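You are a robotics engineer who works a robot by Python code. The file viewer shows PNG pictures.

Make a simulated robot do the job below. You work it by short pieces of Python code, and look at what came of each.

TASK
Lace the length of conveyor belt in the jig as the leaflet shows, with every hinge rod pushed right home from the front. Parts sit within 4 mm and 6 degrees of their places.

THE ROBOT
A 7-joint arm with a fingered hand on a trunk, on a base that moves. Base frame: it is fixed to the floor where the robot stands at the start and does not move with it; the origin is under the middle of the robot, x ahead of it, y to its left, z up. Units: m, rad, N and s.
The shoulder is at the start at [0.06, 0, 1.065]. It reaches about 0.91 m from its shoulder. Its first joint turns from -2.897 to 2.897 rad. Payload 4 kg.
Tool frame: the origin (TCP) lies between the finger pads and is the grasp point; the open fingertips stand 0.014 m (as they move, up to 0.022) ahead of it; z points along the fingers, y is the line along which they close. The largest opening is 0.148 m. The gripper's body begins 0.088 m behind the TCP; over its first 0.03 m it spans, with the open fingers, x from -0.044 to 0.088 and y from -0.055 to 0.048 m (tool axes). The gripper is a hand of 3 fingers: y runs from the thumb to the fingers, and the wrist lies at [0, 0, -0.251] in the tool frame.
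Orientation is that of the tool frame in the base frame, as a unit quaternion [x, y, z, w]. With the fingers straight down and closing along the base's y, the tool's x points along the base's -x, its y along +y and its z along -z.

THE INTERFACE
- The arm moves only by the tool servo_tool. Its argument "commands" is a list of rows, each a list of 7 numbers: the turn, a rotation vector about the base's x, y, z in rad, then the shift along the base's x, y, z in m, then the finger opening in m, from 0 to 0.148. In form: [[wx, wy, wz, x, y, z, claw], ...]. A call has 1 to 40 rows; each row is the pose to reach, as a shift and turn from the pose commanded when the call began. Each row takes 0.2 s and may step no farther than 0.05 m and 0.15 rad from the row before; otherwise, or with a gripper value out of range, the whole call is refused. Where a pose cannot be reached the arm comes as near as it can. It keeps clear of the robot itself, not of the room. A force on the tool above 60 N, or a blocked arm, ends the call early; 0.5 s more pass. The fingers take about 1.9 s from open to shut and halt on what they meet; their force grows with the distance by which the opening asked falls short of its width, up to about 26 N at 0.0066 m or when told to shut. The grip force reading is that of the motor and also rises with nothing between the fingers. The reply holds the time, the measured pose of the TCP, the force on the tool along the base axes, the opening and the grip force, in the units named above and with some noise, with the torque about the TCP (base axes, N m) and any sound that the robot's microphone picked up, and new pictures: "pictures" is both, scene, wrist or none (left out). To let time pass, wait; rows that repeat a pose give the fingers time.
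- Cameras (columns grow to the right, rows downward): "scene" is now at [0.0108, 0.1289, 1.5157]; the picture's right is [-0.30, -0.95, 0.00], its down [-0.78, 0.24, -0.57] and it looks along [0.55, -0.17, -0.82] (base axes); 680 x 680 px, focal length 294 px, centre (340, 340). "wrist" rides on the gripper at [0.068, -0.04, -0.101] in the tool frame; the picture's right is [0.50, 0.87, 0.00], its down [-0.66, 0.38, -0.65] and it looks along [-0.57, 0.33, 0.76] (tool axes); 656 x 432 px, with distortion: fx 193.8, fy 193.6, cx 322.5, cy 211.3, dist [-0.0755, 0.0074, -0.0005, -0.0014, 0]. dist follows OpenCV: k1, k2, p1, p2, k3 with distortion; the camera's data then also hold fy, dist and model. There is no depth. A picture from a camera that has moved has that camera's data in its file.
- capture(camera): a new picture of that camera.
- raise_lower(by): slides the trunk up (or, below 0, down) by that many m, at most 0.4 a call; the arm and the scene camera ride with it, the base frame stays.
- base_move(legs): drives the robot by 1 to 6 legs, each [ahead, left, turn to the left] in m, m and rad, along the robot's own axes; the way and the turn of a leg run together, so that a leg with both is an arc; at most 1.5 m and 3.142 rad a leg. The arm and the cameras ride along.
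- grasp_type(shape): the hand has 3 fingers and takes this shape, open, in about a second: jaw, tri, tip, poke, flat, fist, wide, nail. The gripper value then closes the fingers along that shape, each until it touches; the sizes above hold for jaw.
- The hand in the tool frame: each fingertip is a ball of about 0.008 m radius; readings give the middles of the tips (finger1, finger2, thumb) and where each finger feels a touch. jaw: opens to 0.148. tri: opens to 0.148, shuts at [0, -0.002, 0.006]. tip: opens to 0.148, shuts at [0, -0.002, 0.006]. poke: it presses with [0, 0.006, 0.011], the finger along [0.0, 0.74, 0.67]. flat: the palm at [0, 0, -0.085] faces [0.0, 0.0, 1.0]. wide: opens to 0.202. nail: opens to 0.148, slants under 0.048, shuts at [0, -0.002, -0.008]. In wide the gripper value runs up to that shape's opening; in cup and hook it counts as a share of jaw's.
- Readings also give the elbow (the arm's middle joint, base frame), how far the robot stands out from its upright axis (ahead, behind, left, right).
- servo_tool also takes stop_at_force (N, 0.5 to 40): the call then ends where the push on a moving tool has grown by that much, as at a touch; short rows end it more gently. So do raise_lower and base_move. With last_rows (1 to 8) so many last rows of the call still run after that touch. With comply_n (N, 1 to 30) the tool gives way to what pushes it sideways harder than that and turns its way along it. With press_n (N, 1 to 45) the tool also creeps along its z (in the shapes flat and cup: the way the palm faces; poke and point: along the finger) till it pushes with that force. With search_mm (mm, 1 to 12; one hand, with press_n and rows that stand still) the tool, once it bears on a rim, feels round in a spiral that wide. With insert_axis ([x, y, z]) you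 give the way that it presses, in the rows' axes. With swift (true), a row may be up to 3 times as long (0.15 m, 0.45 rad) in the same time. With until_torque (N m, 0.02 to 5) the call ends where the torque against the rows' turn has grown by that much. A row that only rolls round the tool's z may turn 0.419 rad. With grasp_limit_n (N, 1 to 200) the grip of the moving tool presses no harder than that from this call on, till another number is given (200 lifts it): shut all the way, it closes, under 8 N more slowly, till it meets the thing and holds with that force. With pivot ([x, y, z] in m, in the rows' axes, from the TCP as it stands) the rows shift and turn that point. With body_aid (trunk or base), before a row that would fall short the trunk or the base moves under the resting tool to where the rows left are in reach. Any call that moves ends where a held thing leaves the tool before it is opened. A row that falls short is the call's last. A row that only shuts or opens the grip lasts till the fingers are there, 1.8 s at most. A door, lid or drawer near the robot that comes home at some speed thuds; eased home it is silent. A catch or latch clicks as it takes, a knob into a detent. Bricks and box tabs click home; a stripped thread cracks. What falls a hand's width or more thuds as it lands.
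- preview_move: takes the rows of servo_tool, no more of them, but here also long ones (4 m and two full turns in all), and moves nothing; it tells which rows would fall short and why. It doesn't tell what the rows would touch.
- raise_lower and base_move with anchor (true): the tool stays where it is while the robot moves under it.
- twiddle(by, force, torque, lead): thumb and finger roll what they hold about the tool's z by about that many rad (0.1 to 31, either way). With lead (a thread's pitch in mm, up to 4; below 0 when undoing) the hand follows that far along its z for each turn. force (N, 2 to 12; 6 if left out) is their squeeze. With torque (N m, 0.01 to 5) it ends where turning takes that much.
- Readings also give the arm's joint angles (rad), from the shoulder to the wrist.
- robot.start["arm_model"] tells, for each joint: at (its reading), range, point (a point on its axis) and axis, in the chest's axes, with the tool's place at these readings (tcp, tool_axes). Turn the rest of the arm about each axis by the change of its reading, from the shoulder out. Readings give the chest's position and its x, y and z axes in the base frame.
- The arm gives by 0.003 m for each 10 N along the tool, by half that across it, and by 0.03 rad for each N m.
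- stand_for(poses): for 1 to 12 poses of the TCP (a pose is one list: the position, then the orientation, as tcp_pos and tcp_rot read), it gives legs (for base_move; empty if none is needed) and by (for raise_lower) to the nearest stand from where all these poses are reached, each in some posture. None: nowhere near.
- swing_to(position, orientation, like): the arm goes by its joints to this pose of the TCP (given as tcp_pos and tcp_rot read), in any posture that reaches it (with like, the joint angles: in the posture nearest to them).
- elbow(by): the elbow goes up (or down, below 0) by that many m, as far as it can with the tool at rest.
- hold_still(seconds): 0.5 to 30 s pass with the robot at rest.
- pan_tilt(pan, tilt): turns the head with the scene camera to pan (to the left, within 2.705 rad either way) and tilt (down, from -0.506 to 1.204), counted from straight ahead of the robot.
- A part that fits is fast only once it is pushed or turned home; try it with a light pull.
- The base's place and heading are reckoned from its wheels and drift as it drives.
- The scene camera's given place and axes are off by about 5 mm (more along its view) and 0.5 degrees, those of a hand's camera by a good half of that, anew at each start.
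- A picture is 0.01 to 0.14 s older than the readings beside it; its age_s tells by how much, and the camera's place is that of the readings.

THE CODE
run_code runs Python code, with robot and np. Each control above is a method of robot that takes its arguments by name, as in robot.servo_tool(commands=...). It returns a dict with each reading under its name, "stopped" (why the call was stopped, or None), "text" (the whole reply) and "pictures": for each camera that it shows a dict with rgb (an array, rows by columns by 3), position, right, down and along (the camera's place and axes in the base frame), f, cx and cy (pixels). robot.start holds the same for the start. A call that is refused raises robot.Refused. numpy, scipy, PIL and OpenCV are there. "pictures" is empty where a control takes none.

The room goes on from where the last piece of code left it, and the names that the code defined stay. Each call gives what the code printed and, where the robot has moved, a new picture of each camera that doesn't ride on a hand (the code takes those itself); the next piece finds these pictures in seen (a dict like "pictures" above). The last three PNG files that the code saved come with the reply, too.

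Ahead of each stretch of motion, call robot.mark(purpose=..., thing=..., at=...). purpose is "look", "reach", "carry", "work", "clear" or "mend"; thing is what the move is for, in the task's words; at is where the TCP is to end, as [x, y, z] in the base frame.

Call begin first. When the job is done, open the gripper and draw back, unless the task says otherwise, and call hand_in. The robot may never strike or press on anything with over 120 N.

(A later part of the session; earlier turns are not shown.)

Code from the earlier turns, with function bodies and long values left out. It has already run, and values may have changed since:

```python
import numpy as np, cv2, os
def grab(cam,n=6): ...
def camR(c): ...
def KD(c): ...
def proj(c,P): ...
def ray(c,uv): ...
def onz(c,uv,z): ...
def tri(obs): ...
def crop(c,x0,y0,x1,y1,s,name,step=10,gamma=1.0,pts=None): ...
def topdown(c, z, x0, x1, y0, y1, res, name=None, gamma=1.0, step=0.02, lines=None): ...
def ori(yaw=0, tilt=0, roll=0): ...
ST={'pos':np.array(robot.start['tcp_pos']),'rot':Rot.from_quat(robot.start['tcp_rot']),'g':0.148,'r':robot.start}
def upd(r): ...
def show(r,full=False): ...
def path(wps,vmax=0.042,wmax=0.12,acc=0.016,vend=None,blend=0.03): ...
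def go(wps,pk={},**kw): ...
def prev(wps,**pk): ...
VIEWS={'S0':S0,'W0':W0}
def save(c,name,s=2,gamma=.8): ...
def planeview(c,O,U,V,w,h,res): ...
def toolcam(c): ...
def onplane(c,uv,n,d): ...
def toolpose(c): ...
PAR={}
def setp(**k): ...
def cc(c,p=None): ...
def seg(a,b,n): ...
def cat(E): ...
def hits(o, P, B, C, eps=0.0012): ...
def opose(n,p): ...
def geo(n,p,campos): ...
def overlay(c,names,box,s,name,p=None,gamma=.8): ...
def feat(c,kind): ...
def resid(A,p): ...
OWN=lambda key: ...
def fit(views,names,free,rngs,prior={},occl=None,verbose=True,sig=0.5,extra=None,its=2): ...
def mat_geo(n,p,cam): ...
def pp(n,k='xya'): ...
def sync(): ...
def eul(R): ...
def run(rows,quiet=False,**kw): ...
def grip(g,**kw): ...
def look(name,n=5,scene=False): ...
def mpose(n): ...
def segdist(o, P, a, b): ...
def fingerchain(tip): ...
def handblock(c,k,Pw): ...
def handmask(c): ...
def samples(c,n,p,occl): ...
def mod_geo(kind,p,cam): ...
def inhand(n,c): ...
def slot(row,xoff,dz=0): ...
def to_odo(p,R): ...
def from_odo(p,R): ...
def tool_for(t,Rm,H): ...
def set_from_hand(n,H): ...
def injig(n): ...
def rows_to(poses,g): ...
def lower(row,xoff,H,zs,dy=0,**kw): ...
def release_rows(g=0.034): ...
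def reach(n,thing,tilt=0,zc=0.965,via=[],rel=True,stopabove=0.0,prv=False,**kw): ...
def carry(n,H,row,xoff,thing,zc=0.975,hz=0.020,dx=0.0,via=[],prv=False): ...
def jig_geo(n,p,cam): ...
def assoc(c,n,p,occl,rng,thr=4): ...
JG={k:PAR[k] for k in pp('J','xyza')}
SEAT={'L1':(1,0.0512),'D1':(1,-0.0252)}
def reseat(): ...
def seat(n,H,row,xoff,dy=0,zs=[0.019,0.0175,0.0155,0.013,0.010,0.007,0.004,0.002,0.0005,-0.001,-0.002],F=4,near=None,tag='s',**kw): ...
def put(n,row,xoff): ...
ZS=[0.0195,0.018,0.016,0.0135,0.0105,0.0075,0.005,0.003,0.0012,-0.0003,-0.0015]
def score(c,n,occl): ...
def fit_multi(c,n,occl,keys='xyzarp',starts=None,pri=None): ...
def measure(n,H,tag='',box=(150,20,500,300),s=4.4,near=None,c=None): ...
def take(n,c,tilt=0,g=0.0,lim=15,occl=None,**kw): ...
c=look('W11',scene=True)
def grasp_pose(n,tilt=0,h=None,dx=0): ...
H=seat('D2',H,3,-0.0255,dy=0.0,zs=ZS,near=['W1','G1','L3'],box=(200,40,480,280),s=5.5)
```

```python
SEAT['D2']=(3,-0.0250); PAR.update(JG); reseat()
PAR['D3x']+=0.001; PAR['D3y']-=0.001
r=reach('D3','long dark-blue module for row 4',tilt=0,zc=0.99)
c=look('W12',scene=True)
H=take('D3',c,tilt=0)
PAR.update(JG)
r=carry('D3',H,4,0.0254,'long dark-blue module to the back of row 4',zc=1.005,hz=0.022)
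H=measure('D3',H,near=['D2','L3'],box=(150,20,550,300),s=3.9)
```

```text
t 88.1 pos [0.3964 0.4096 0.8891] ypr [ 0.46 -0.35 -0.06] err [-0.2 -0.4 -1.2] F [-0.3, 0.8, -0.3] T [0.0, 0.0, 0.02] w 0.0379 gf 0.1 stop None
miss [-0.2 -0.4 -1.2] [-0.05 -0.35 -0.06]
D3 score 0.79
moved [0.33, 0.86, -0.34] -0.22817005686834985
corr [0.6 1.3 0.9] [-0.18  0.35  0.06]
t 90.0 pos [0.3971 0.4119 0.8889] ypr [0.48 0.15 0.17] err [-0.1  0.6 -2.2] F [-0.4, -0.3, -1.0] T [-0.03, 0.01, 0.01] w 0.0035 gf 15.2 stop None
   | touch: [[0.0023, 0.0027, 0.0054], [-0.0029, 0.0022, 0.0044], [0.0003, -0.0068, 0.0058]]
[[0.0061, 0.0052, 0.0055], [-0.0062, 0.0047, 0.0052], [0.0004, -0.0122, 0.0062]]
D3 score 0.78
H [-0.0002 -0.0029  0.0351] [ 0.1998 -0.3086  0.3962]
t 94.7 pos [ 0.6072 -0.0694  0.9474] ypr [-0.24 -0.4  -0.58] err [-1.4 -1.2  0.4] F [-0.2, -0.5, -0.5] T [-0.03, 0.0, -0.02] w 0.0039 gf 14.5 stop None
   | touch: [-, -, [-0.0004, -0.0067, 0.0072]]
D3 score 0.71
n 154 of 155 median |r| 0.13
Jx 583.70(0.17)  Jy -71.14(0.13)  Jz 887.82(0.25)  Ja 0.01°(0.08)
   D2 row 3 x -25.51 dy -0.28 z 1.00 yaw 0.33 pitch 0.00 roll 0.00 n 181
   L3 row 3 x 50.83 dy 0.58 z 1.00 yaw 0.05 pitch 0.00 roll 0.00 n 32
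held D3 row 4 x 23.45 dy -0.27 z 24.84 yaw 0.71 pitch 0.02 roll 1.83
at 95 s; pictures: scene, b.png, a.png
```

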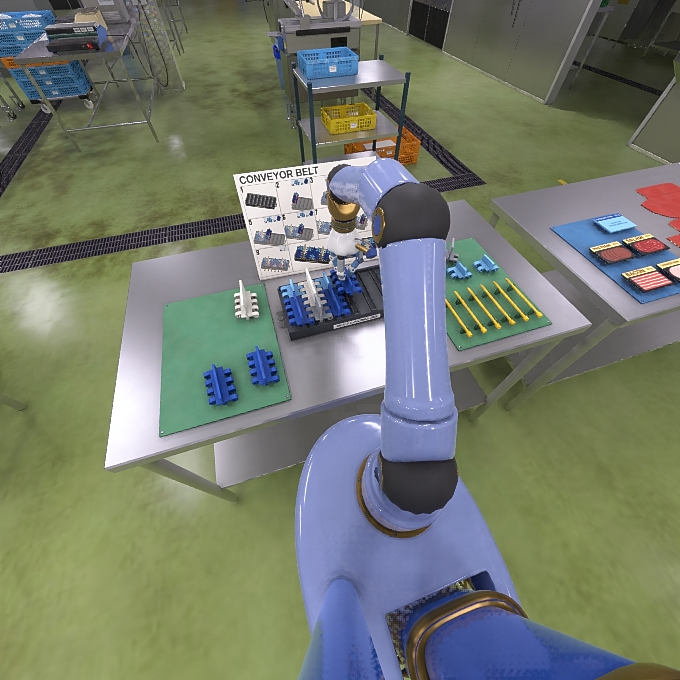

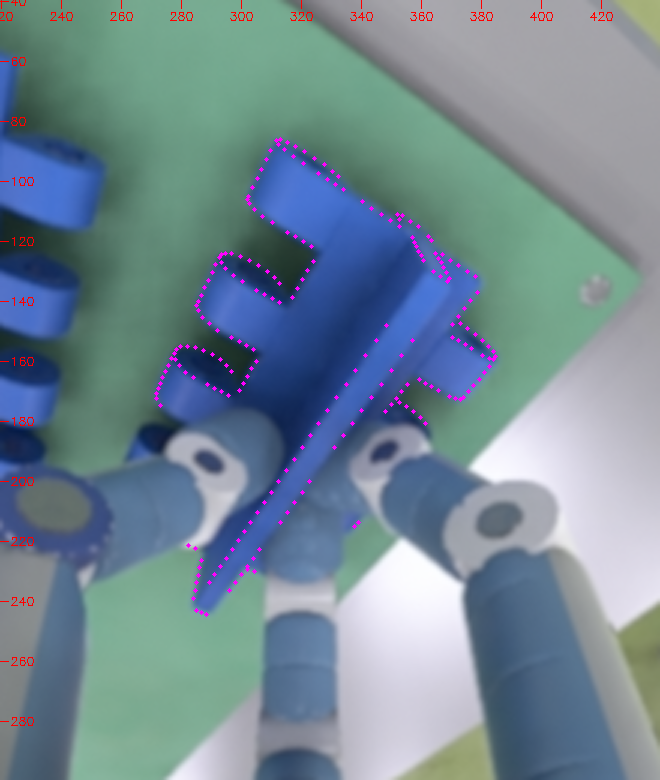

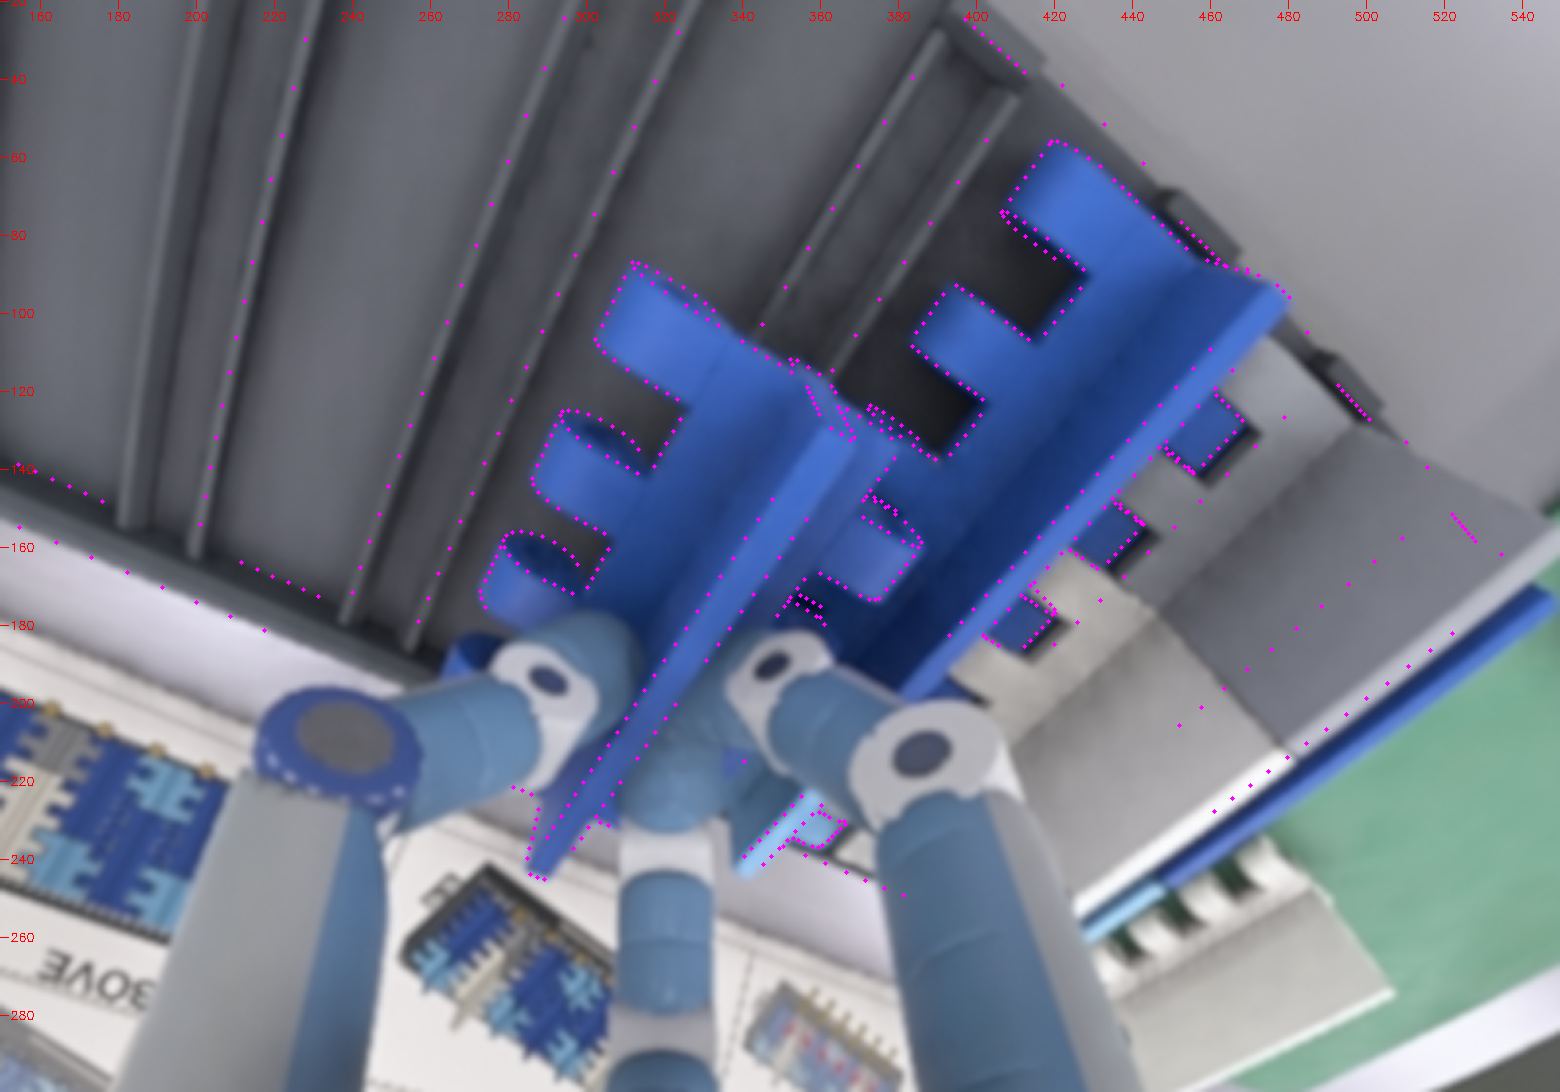

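```python
H=seat('D3',H,4,0.0253,dy=0.0,zs=[0.021]+ZS[1:],near=['D2','L3'],box=(200,40,480,280),s=5.5)
def need(sy,sx=0):
    out={}
    for n,tl in [('L4',0),('L5',8),('L2',10),('G2',20),('W2',30),('D4',5),('D5',0)]:
        p,R=grasp_pose(n,tl); w=p+[0,0,0.07]-R.apply([0,0,0.251]); out[n]=round(float(np.linalg.norm(w-[0.06+sx,sy,1.065])),3)
    return out
for sy in (-0.12,-0.14,-0.16,-0.18): print(sy,need(sy))
```

```text
t 96.6 pos [ 0.6093 -0.066   0.9326] ypr [-0.74 -2.38 -0.33] err [0. 0. 0.] F [-1.5, 0.8, 0.6] T [0.02, -0.04, 0.0] w 0.004 gf 14.7 stop stopped in row 7: the force on the tool changed by as much as was asked; the commanded pose now lies on the row's line, as far along as the tool got
   | touch: [-, -, [-0.0005, -0.0065, 0.0058]]
   | stopped in row 7: the force on the tool changed by as much as was asked; the commanded pose now lies on the row's line, as far along as the tool got
D3 score 0.71
n 148 of 149 median |r| 0.15
Jx 583.56(0.17)  Jy -70.49(0.13)  Jz 887.74(0.22)  Ja 0.06°(0.08)
   D2 row 3 x -25.53 dy -0.28 z 1.00 yaw 0.24 pitch 0.00 roll 0.00 n 167
   L3 row 3 x 50.63 dy 0.51 z 1.00 yaw 0.10 pitch 0.00 roll 0.00 n 37
held D3 row 4 x 26.10 dy 1.11 z 10.36 yaw 0.99 pitch -1.99 roll -0.05
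-0.12 {'L4': 0.637, 'L5': 0.668, 'L2': 0.648, 'G2': 0.63, 'W2': 0.603, 'D4': 0.566, 'D5': 0.519}
-0.14 {'L4': 0.627, 'L5': 0.655, 'L2': 0.641, 'G2': 0.621, 'W2': 0.615, 'D4': 0.581, 'D5': 0.533}
-0.16 {'L4': 0.618, 'L5': 0.643, 'L2': 0.635, 'G2': 0.613, 'W2': 0.627, 'D4': 0.597, 'D5': 0.546}
-0.18 {'L4': 0.609, 'L5': 0.631, 'L2': 0.629, 'G2': 0.605, 'W2': 0.64, 'D4': 0.613, 'D5': 0.56}
at 97 s; pictures: scene, a.png
```

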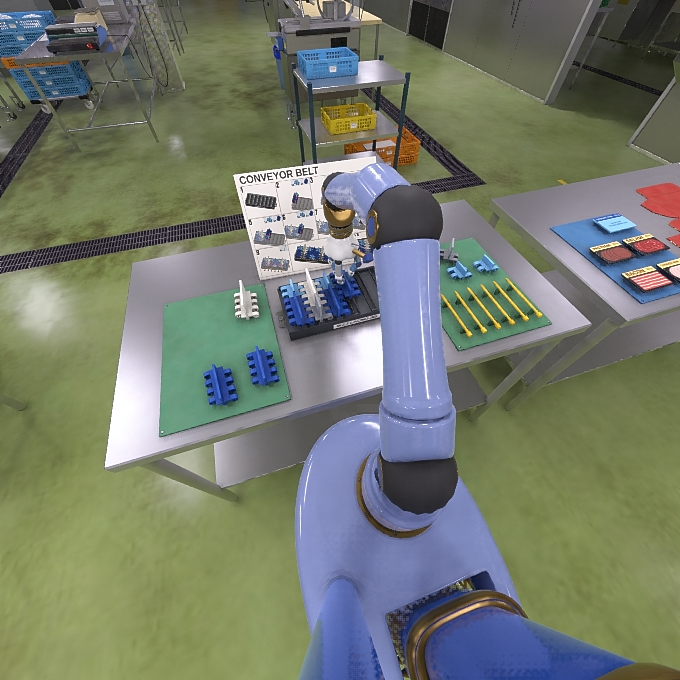

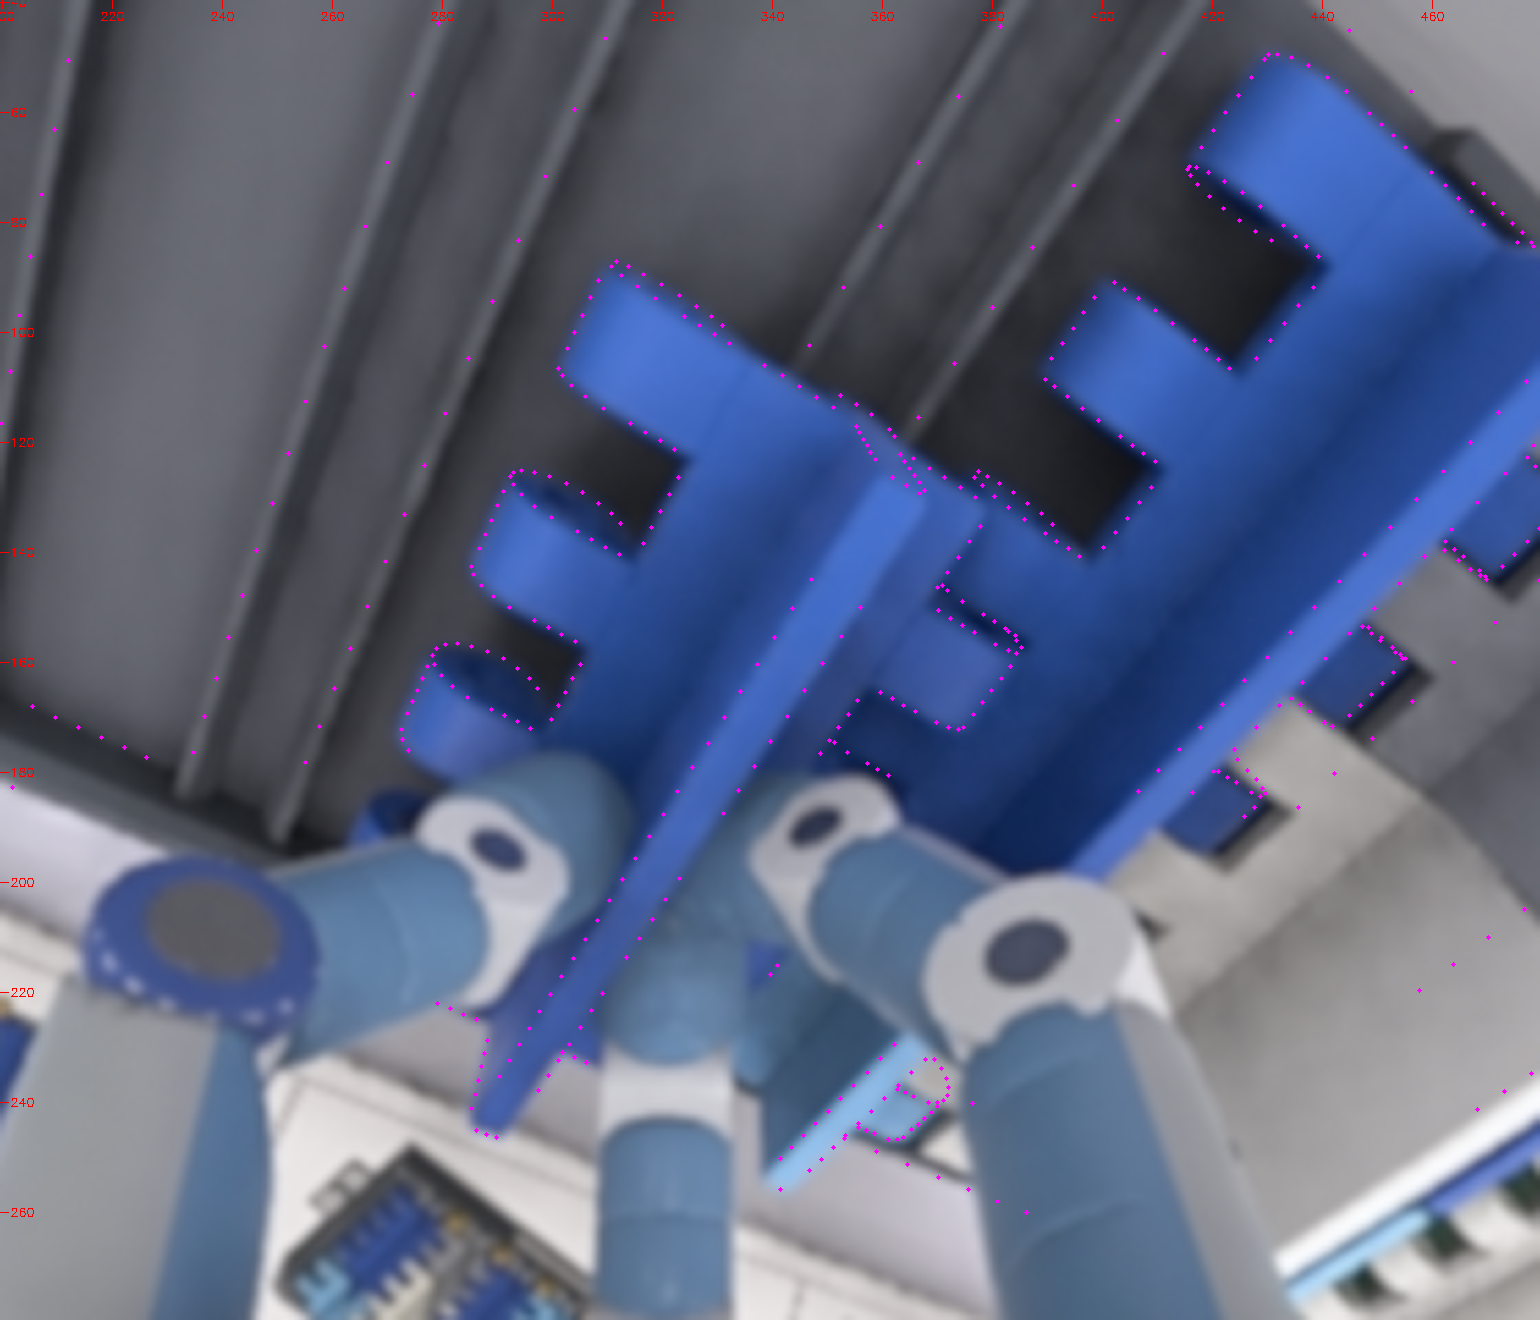

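```python
robot.mark(purpose='mend',thing='long dark-blue module into row 4',at=tool_for(*slot(4,0.025,0),H)[0].tolist())
r=lower(4,0.0250,H,[0.0115,0.0105,0.008,0.0055,0.003,0.0012,-0.0003,-0.0015],dy=-0.0002,stop_at_force=4)
H=measure('D3',H,'t',near=['D2','L3'],box=(200,40,480,280),s=5.5)
```

```text
t 98.1 pos [ 0.6078 -0.068   0.9311] ypr [-1.55 -2.36 -2.16] err [0. 0. 0.] F [-2.1, -0.4, 1.9] T [-0.01, -0.02, -0.01] w 0.0041 gf 15.0 stop stopped in row 5: the force on the tool changed by as much as was asked; the commanded pose now lies on the row's line, as far along as the tool got
   | touch: [-, -, [-0.0001, -0.007, 0.0063]]
   | stopped in row 5: the force on the tool changed by as much as was asked; the commanded pose now lies on the row's line, as far along as the tool got
D3 score 0.76
n 152 of 152 median |r| 0.15
Jx 582.41(0.17)  Jy -70.93(0.13)  Jz 887.06(0.23)  Ja 0.03°(0.09)
   D2 row 3 x -25.61 dy -0.29 z 1.00 yaw 0.31 pitch 0.00 roll 0.00 n 183
   L3 row 3 x 50.73 dy 0.58 z 1.00 yaw 0.10 pitch 0.00 roll 0.00 n 39
held D3 row 4 x 25.65 dy -0.42 z 9.51 yaw 1.07 pitch -2.72 roll 0.28
at 98 s; pictures: scene, a.png
```

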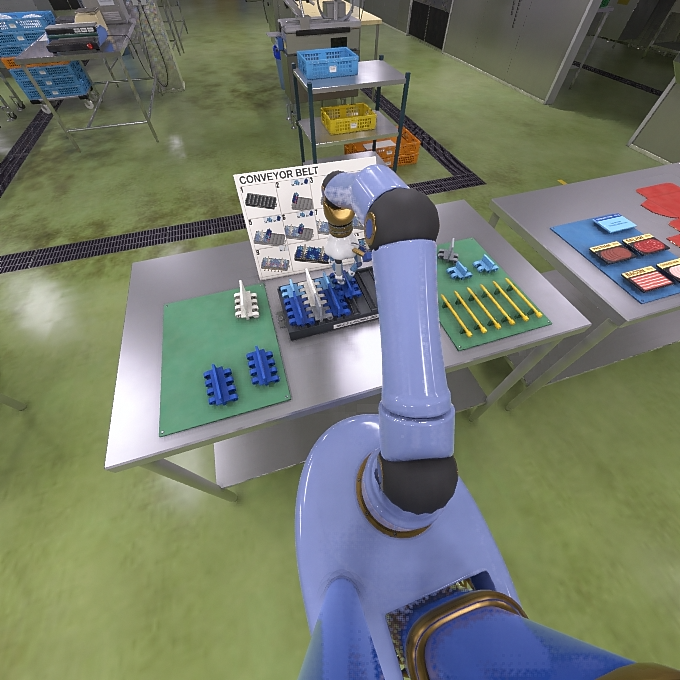

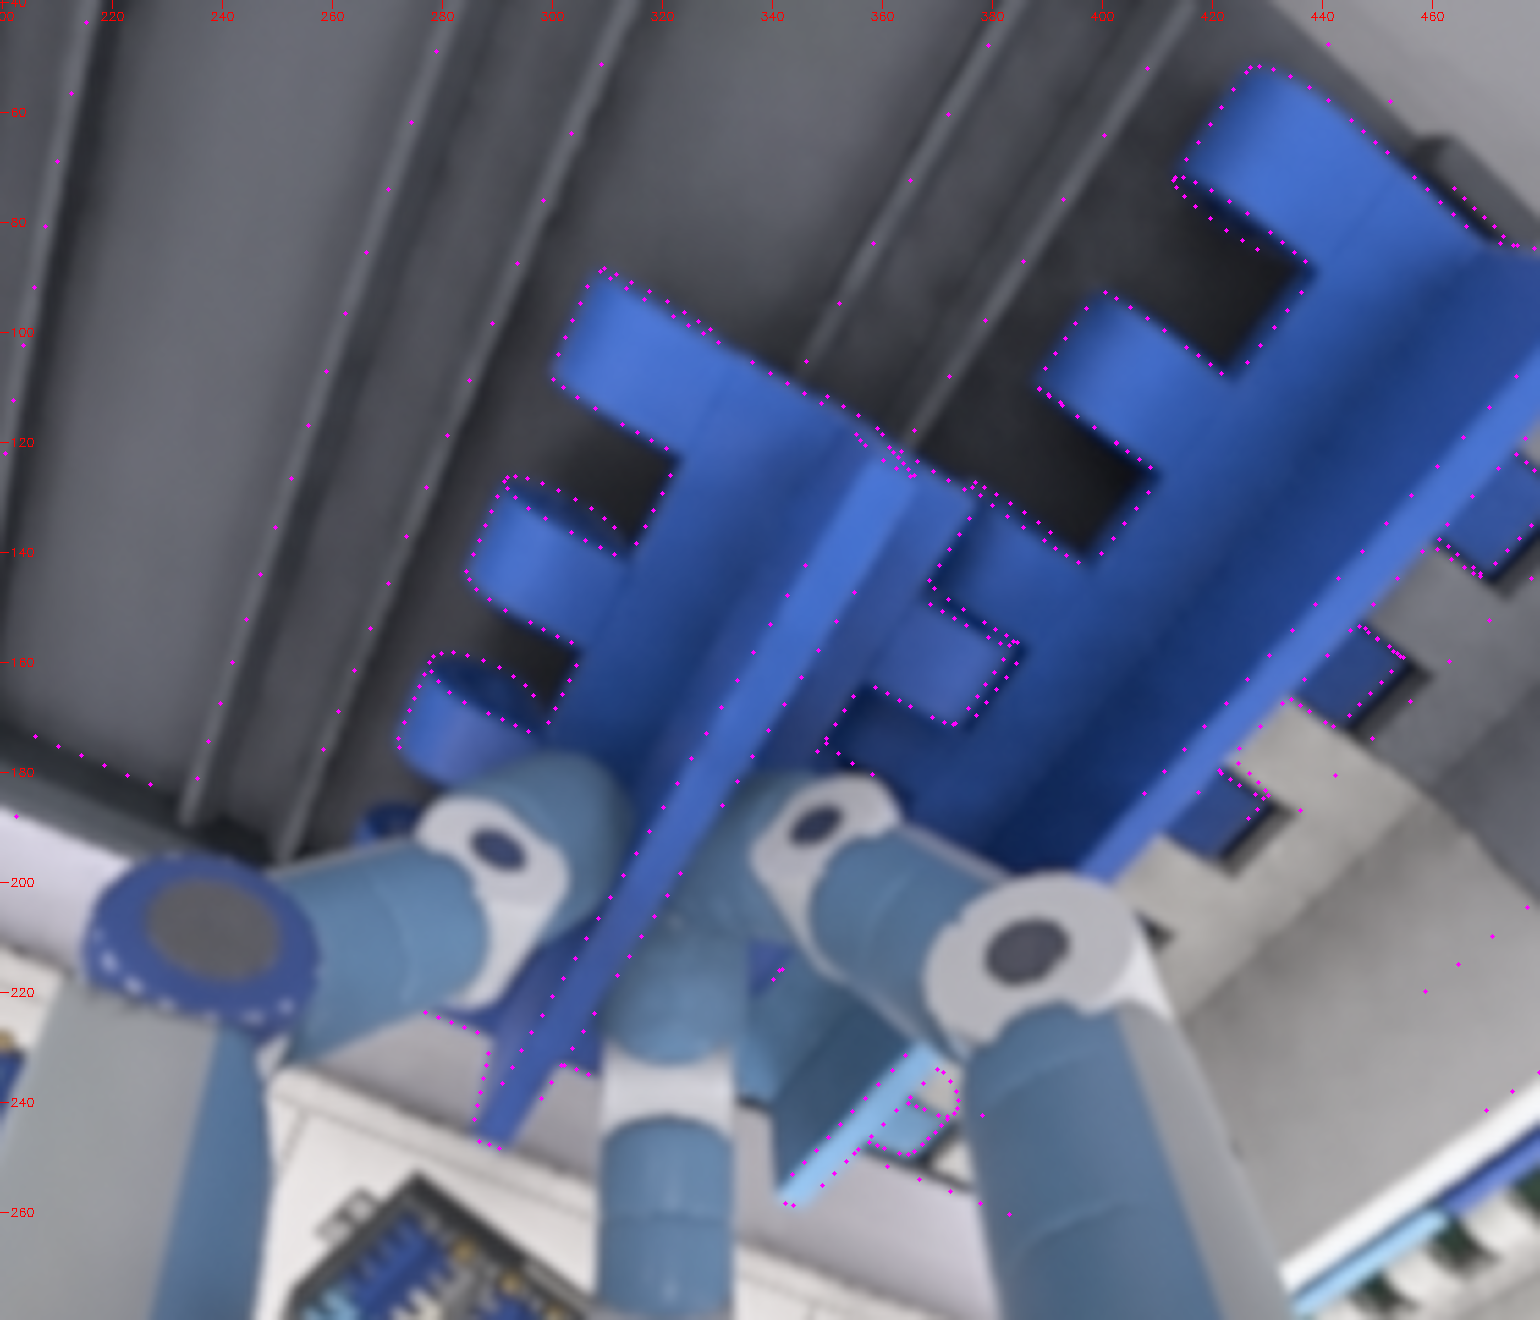

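```python
robot.mark(purpose='mend',thing='long dark-blue module into row 4',at=tool_for(*slot(4,0.0243,0),H)[0].tolist())
r=lower(4,0.0242,H,[0.0125,0.0125,0.0105,0.008,0.0055,0.003,0.0012,-0.0003,-0.0015],dy=-0.0003,stop_at_force=6)
H=measure('D3',H,'u',near=['D2','L3'],box=(200,40,480,280),s=5.5)
```

```text
t 99.8 pos [ 0.6092 -0.0674  0.9305] ypr [-2.85 -2.56 -4.8 ] err [0. 0. 0.] F [-4.4, -0.1, 2.4] T [-0.02, 0.0, -0.03] w 0.0041 gf 14.9 stop stopped in row 6: the force on the tool changed by as much as was asked; the commanded pose now lies on the row's line, as far along as the tool got
   | touch: [-, -, [-0.0001, -0.0069, 0.0057]]
   | stopped in row 6: the force on the tool changed by as much as was asked; the commanded pose now lies on the row's line, as far along as the tool got
D3 score 0.81
n 144 of 147 median |r| 0.17
Jx 583.27(0.20)  Jy -70.38(0.14)  Jz 887.06(0.23)  Ja -0.00°(0.09)
   D2 row 3 x -25.44 dy -0.38 z 1.00 yaw 0.29 pitch 0.00 roll 0.00 n 185
   L3 row 3 x 50.37 dy 0.44 z 1.00 yaw 0.09 pitch 0.00 roll 0.00 n 42
held D3 row 4 x 25.40 dy -0.35 z 8.63 yaw -0.04 pitch -2.54 roll 0.17
at 100 s; pictures: scene, a.png
```

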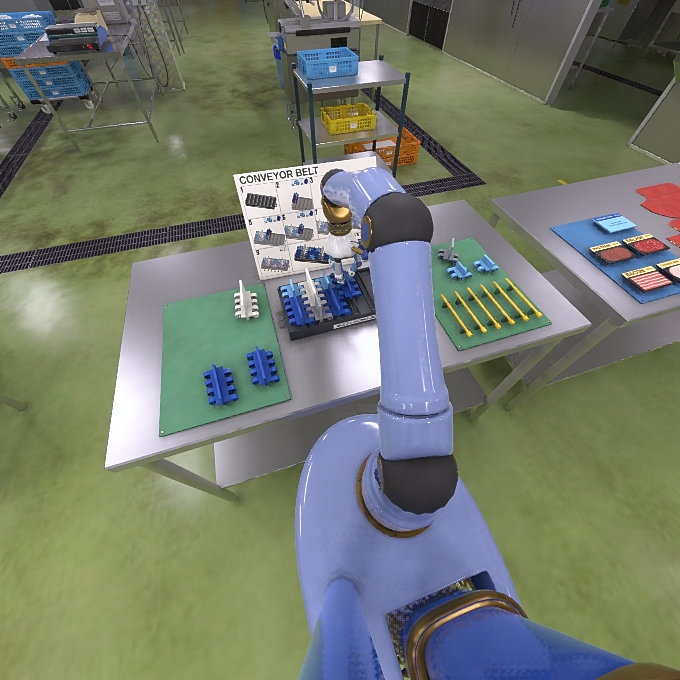

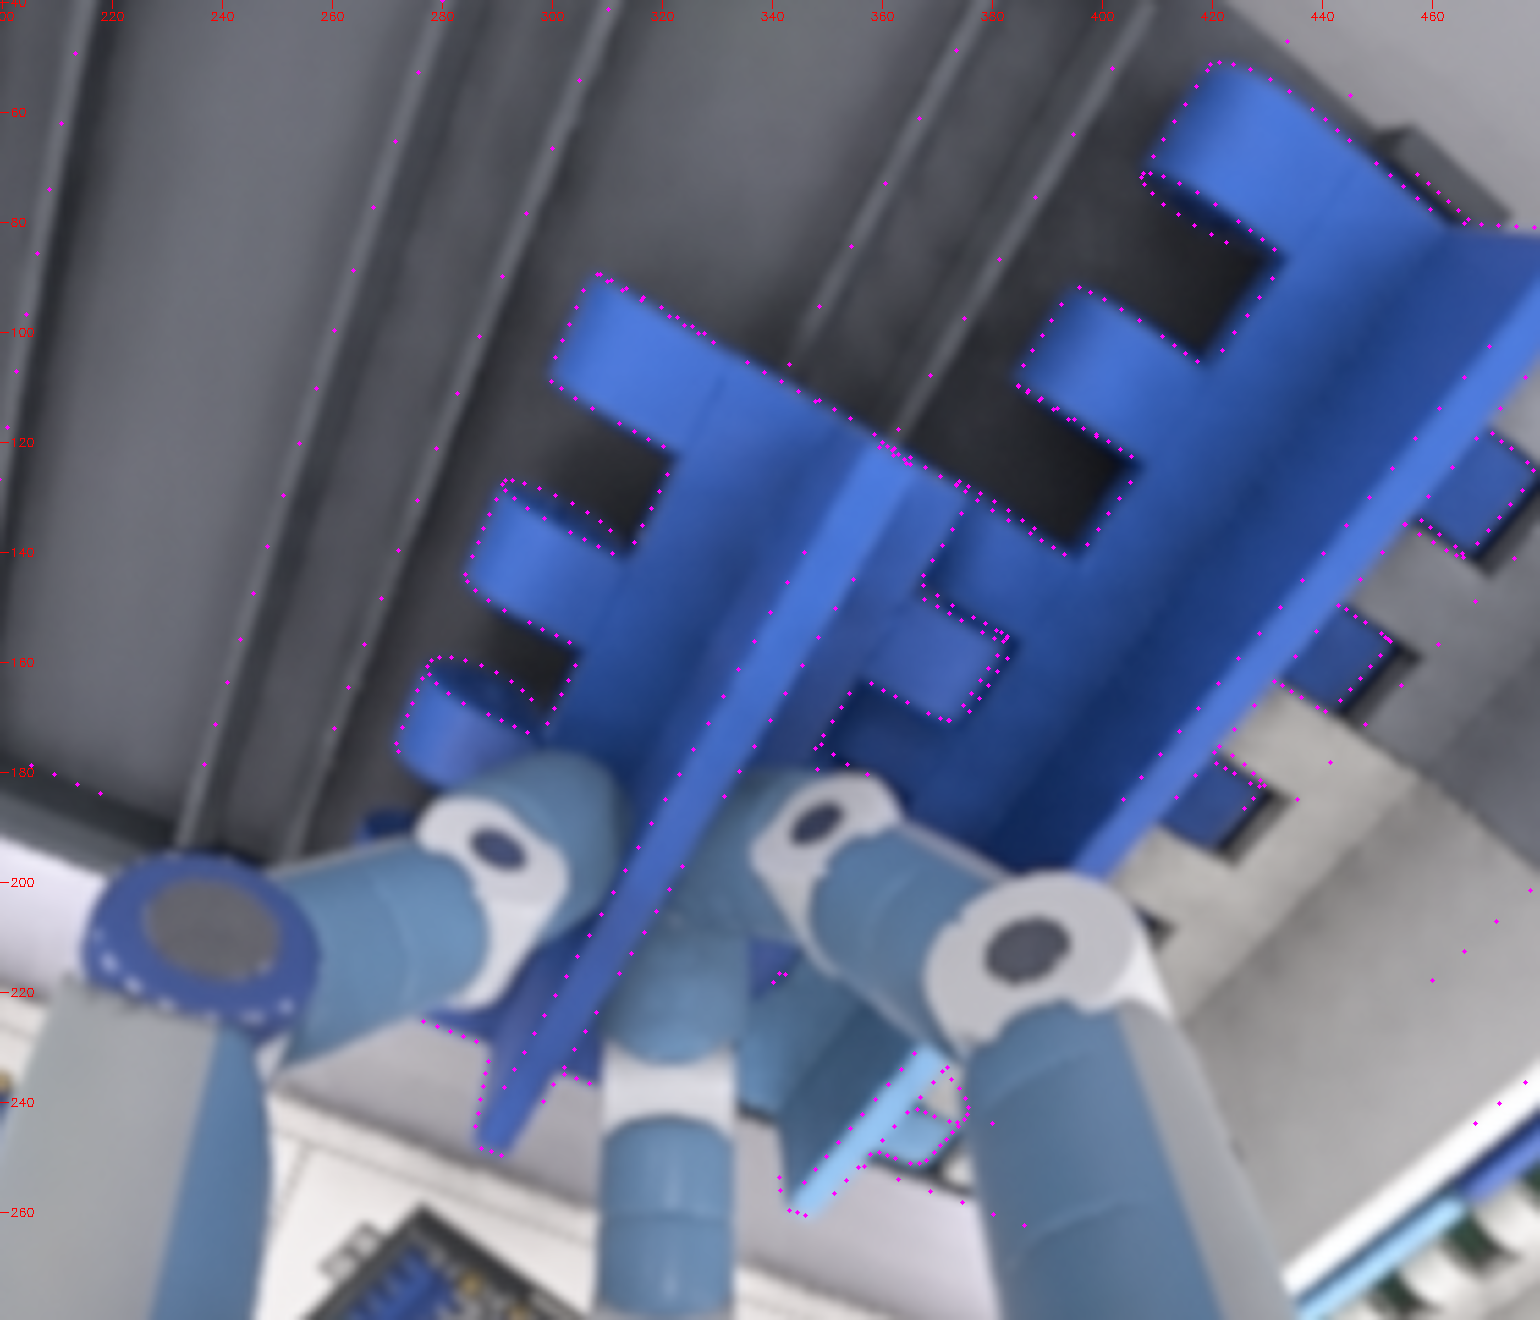

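```python
robot.mark(purpose='mend',thing='long dark-blue module into row 4',at=(ST['pos']+[-0.0017,0,-0.008]).tolist())
rows=[[0,0,0,-0.0017,0,z,0.0] for z in (0.0005,0.0,-0.002,-0.004,-0.006,-0.0075,-0.009,-0.010)]
r=run(rows,stop_at_force=7)
H=measure('D3',H,'v',near=['D2','L3'],box=(200,40,480,280),s=5.5)
```

```text
t 101.5 pos [ 0.6082 -0.0684  0.9267] ypr [-2.88 -2.41 -4.97] err [0. 0. 0.] F [0.4, 1.0, -0.1] T [0.01, 0.0, -0.03] w 0.0041 gf 14.8 stop stopped in row 6: the force on the tool changed by as much as was asked; the commanded pose now lies on the row's line, as far along as the tool got
   | touch: [-, -, [0.001, -0.0071, 0.0066]]
   | stopped in row 6: the force on the tool changed by as much as was asked; the commanded pose now lies on the row's line, as far along as the tool got
D3 score 0.77
n 146 of 148 median |r| 0.29
Jx 582.19(0.19)  Jy -71.14(0.14)  Jz 886.45(0.24)  Ja -0.03°(0.09)
   D2 row 3 x -25.92 dy 0.01 z 1.00 yaw 0.14 pitch 0.00 roll 0.00 n 191
   L3 row 3 x 50.39 dy 0.55 z 1.00 yaw 0.08 pitch 0.00 roll 0.00 n 46
held D3 row 4 x 24.89 dy -0.43 z 5.48 yaw -0.44 pitch -0.85 roll 0.27
at 102 s; pictures: scene, a.png
```

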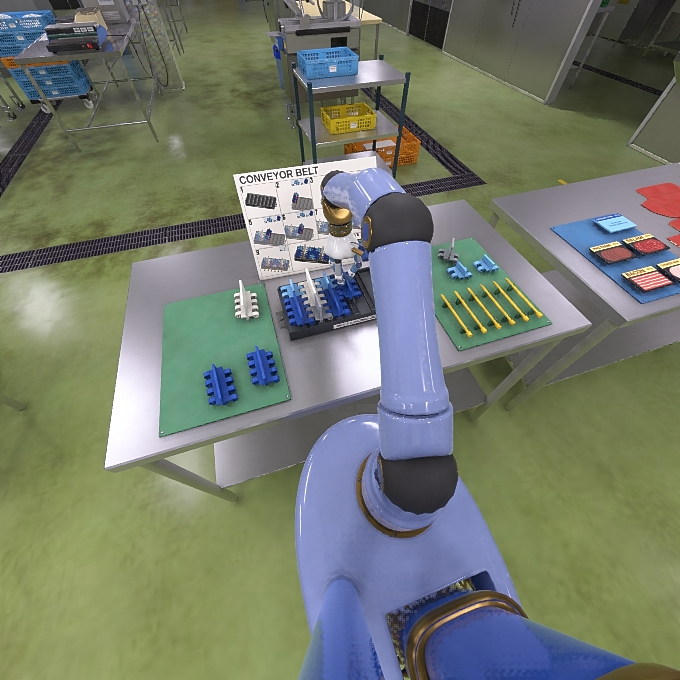

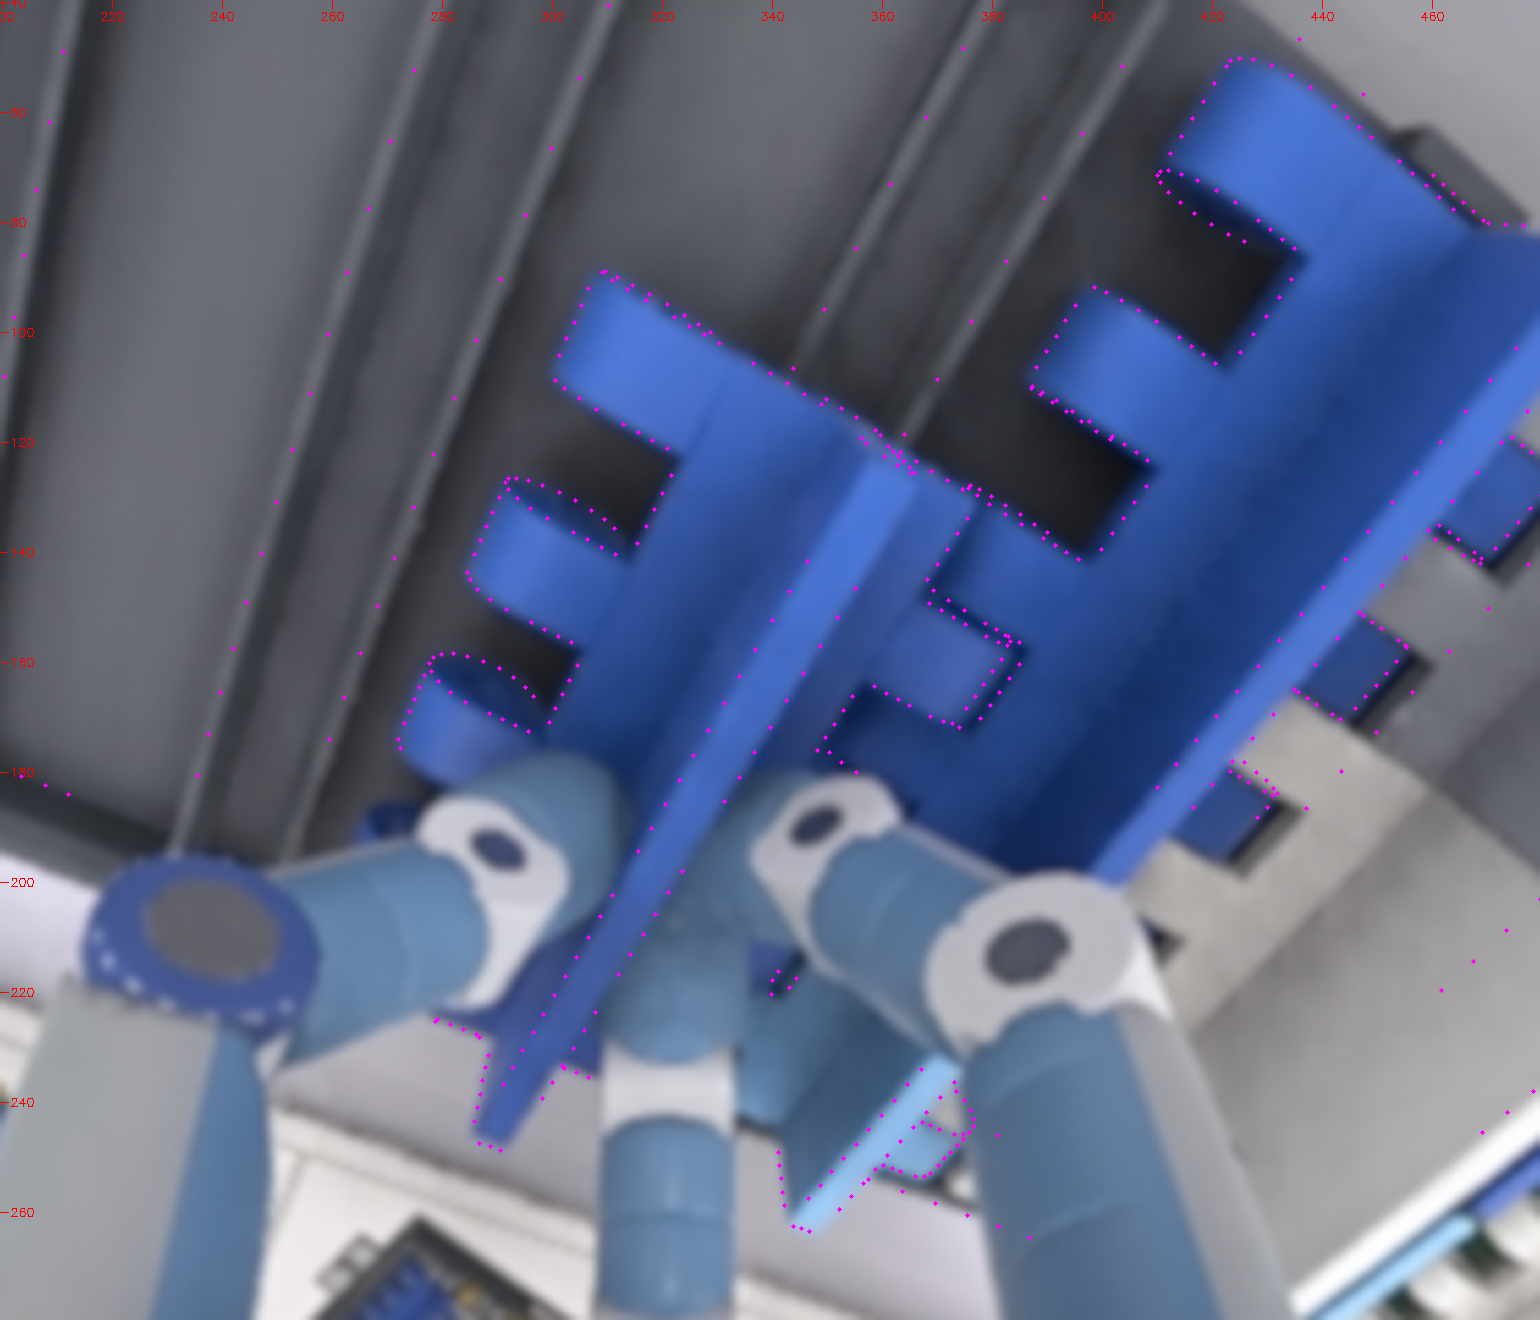

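```python
robot.mark(purpose='carry',thing='long dark-blue module into row 4',at=(ST['pos']+[0,0,-0.0045]).tolist())
rows=[[0,0,0,0,0.0002,z,0.0] for z in (-0.0015,-0.003,-0.0045,-0.006,-0.007)]
r=run(rows,stop_at_force=5)
H=measure('D3',H,'w',near=['D2','L3'],box=(200,40,480,280),s=5.5)
```

```text
t 103.3 pos [ 0.6093 -0.0674  0.9215] ypr [-2.7  -2.45 -4.87] err [0. 0. 0.] F [-1.4, 0.0, 1.2] T [-0.01, 0.04, 0.0] w 0.0041 gf 15.6 stop stopped in row 5: the force on the tool changed by as much as was asked; the commanded pose now lies on the row's line, as far along as the tool got
   | touch: [-, -, [0.0003, -0.0069, 0.0063]]
   | stopped in row 5: the force on the tool changed by as much as was asked; the commanded pose now lies on the row's line, as far along as the tool got
D3 score 0.76
n 141 of 145 median |r| 0.10
Jx 583.04(0.19)  Jy -70.59(0.13)  Jz 885.80(0.23)  Ja 0.08°(0.08)
   D2 row 3 x -25.71 dy -0.24 z 1.00 yaw 0.02 pitch 0.00 roll 0.00 n 191
   L3 row 3 x 50.29 dy 0.46 z 1.00 yaw 0.12 pitch 0.00 roll 0.00 n 47
held D3 row 4 x 24.87 dy -0.39 z 1.28 yaw 0.27 pitch -0.40 roll -0.30
at 103 s; pictures: scene, a.png
```

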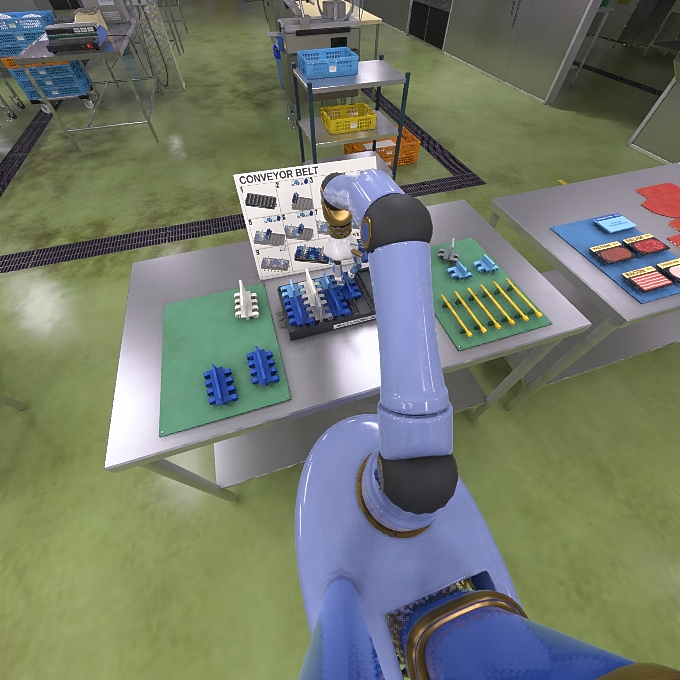

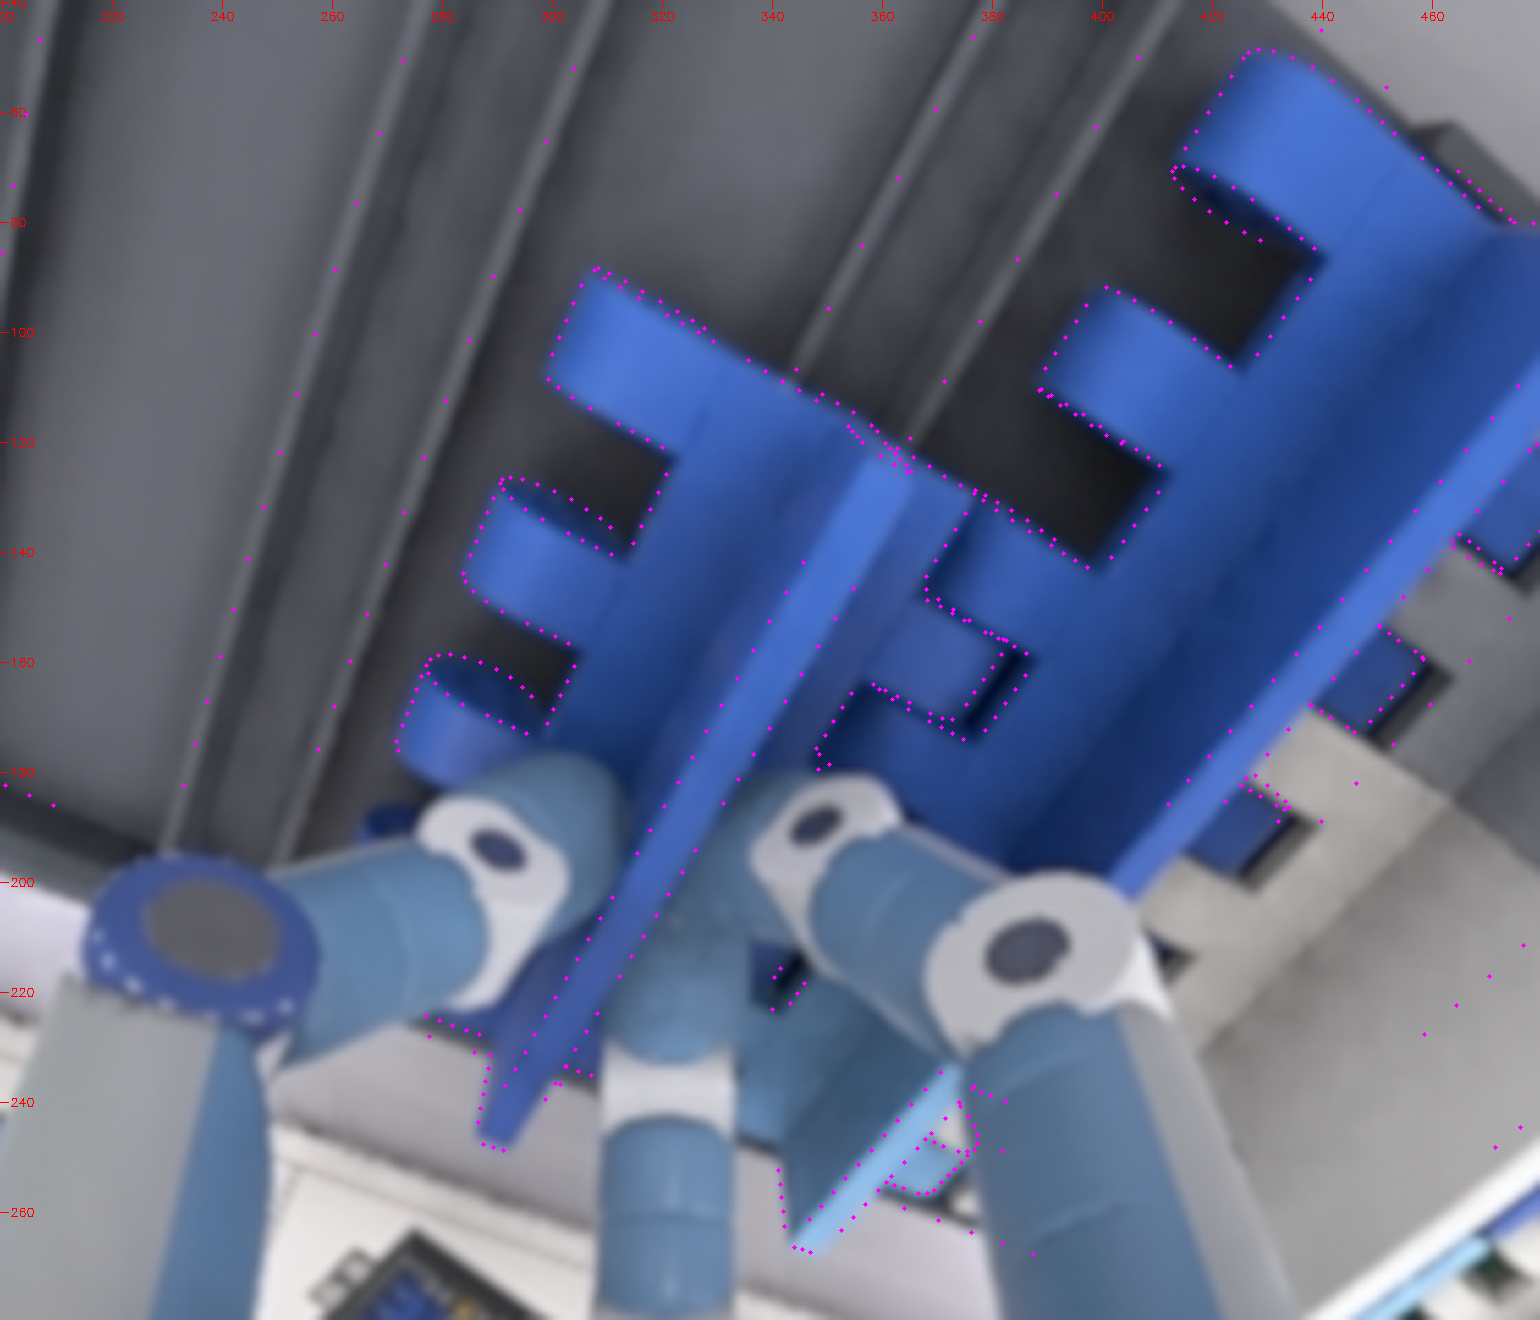

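```python
SEAT['D3']=(4,0.0249); SEAT['L3']=(3,0.0504); SEAT['D2']=(3,-0.0255); PAR.update(JG); reseat()
p0=ST['pos'].copy()
robot.mark(purpose='clear',thing='placed module',at=[p0[0]-0.01,p0[1],0.985])
robot.servo_tool(commands=release_rows()); ST['g']=0.034
r=go([((p0[0],p0[1],0.96),None),((p0[0]-0.015,p0[1]-0.02,0.985),ori(0,0),0.04)],pk=dict(vmax=0.03,acc=0.013))
SB0=grab('scene',5)
robot.mark(purpose='reach',thing='short light-blue module for row 4 (step right)',at=[0.587,-0.447,0.89])
r=robot.base_move(legs=[[0,-0.165,0]]); upd(r); sync(); ST['cmd']=(ST['pos'].copy(),ST['rot']); print(r['text'])
setp(Bx=0.,By=0.,Ba=0.); ST['stand']='B'
c=look('WB',scene=True); sb=VIEWS['SWB']
LOOSE=['W2','D4','D5','L2','L4','L5','G2']
overlay(sb,['ML','MR','J']+LOOSE+list(SEAT),(100,200,520,460),3.6,'a.png'); overlay(c,['J']+list(SEAT),(0,0,656,340),2.4,'b.png')
```

```text
t 106.3 pos [ 0.5934 -0.0872  0.9862] ypr [-0.23 -0.08 -0.05] err [-0.9  0.2  1.2] F [0.1, 0.5, -0.3] T [0.04, -0.01, 0.02] w 0.0403 gf 0.0 stop None
time_s: 108.0
tcp_pos: [0.5917, -0.2522, 0.986]
tcp_rot: [0.002, 1.0, -0.002, -0.002]
contact_force: [0.2, 0.4, 0.5]
ft_torque: [0.01, -0.01, -0.01]
gripper_width: 0.0403
grasp_force: 0.0
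shape: jaw
fingertips: [[0.024, 0.0151, 0.0055], [-0.0233, 0.0137, 0.0058], [0.0003, -0.0281, 0.0053]]
joint angles: [0.311, 0.635, 0.239, 1.311, -0.155, 1.218, -1.628]
elbow: [0.2792, -0.2219, 1.3167]
trunk travel left (down, up): [-0.5, 0.09]
robot x, y, heading: [-0.0007, -0.1658, 0.002]
stands out: [0.657, 0.285, 0.318, 0.276]
chest position: [-0.0002, -0.1642, 1.0656]
chest axes: [[1.0, -0.0005, -0.0001], [0.0005, 1.0, 0.0003], [0.0001, -0.0003, 1.0]]
head pan, tilt: [-0.302, 0.958]
at 108 s; pictures: scene, a.png, b.png
```

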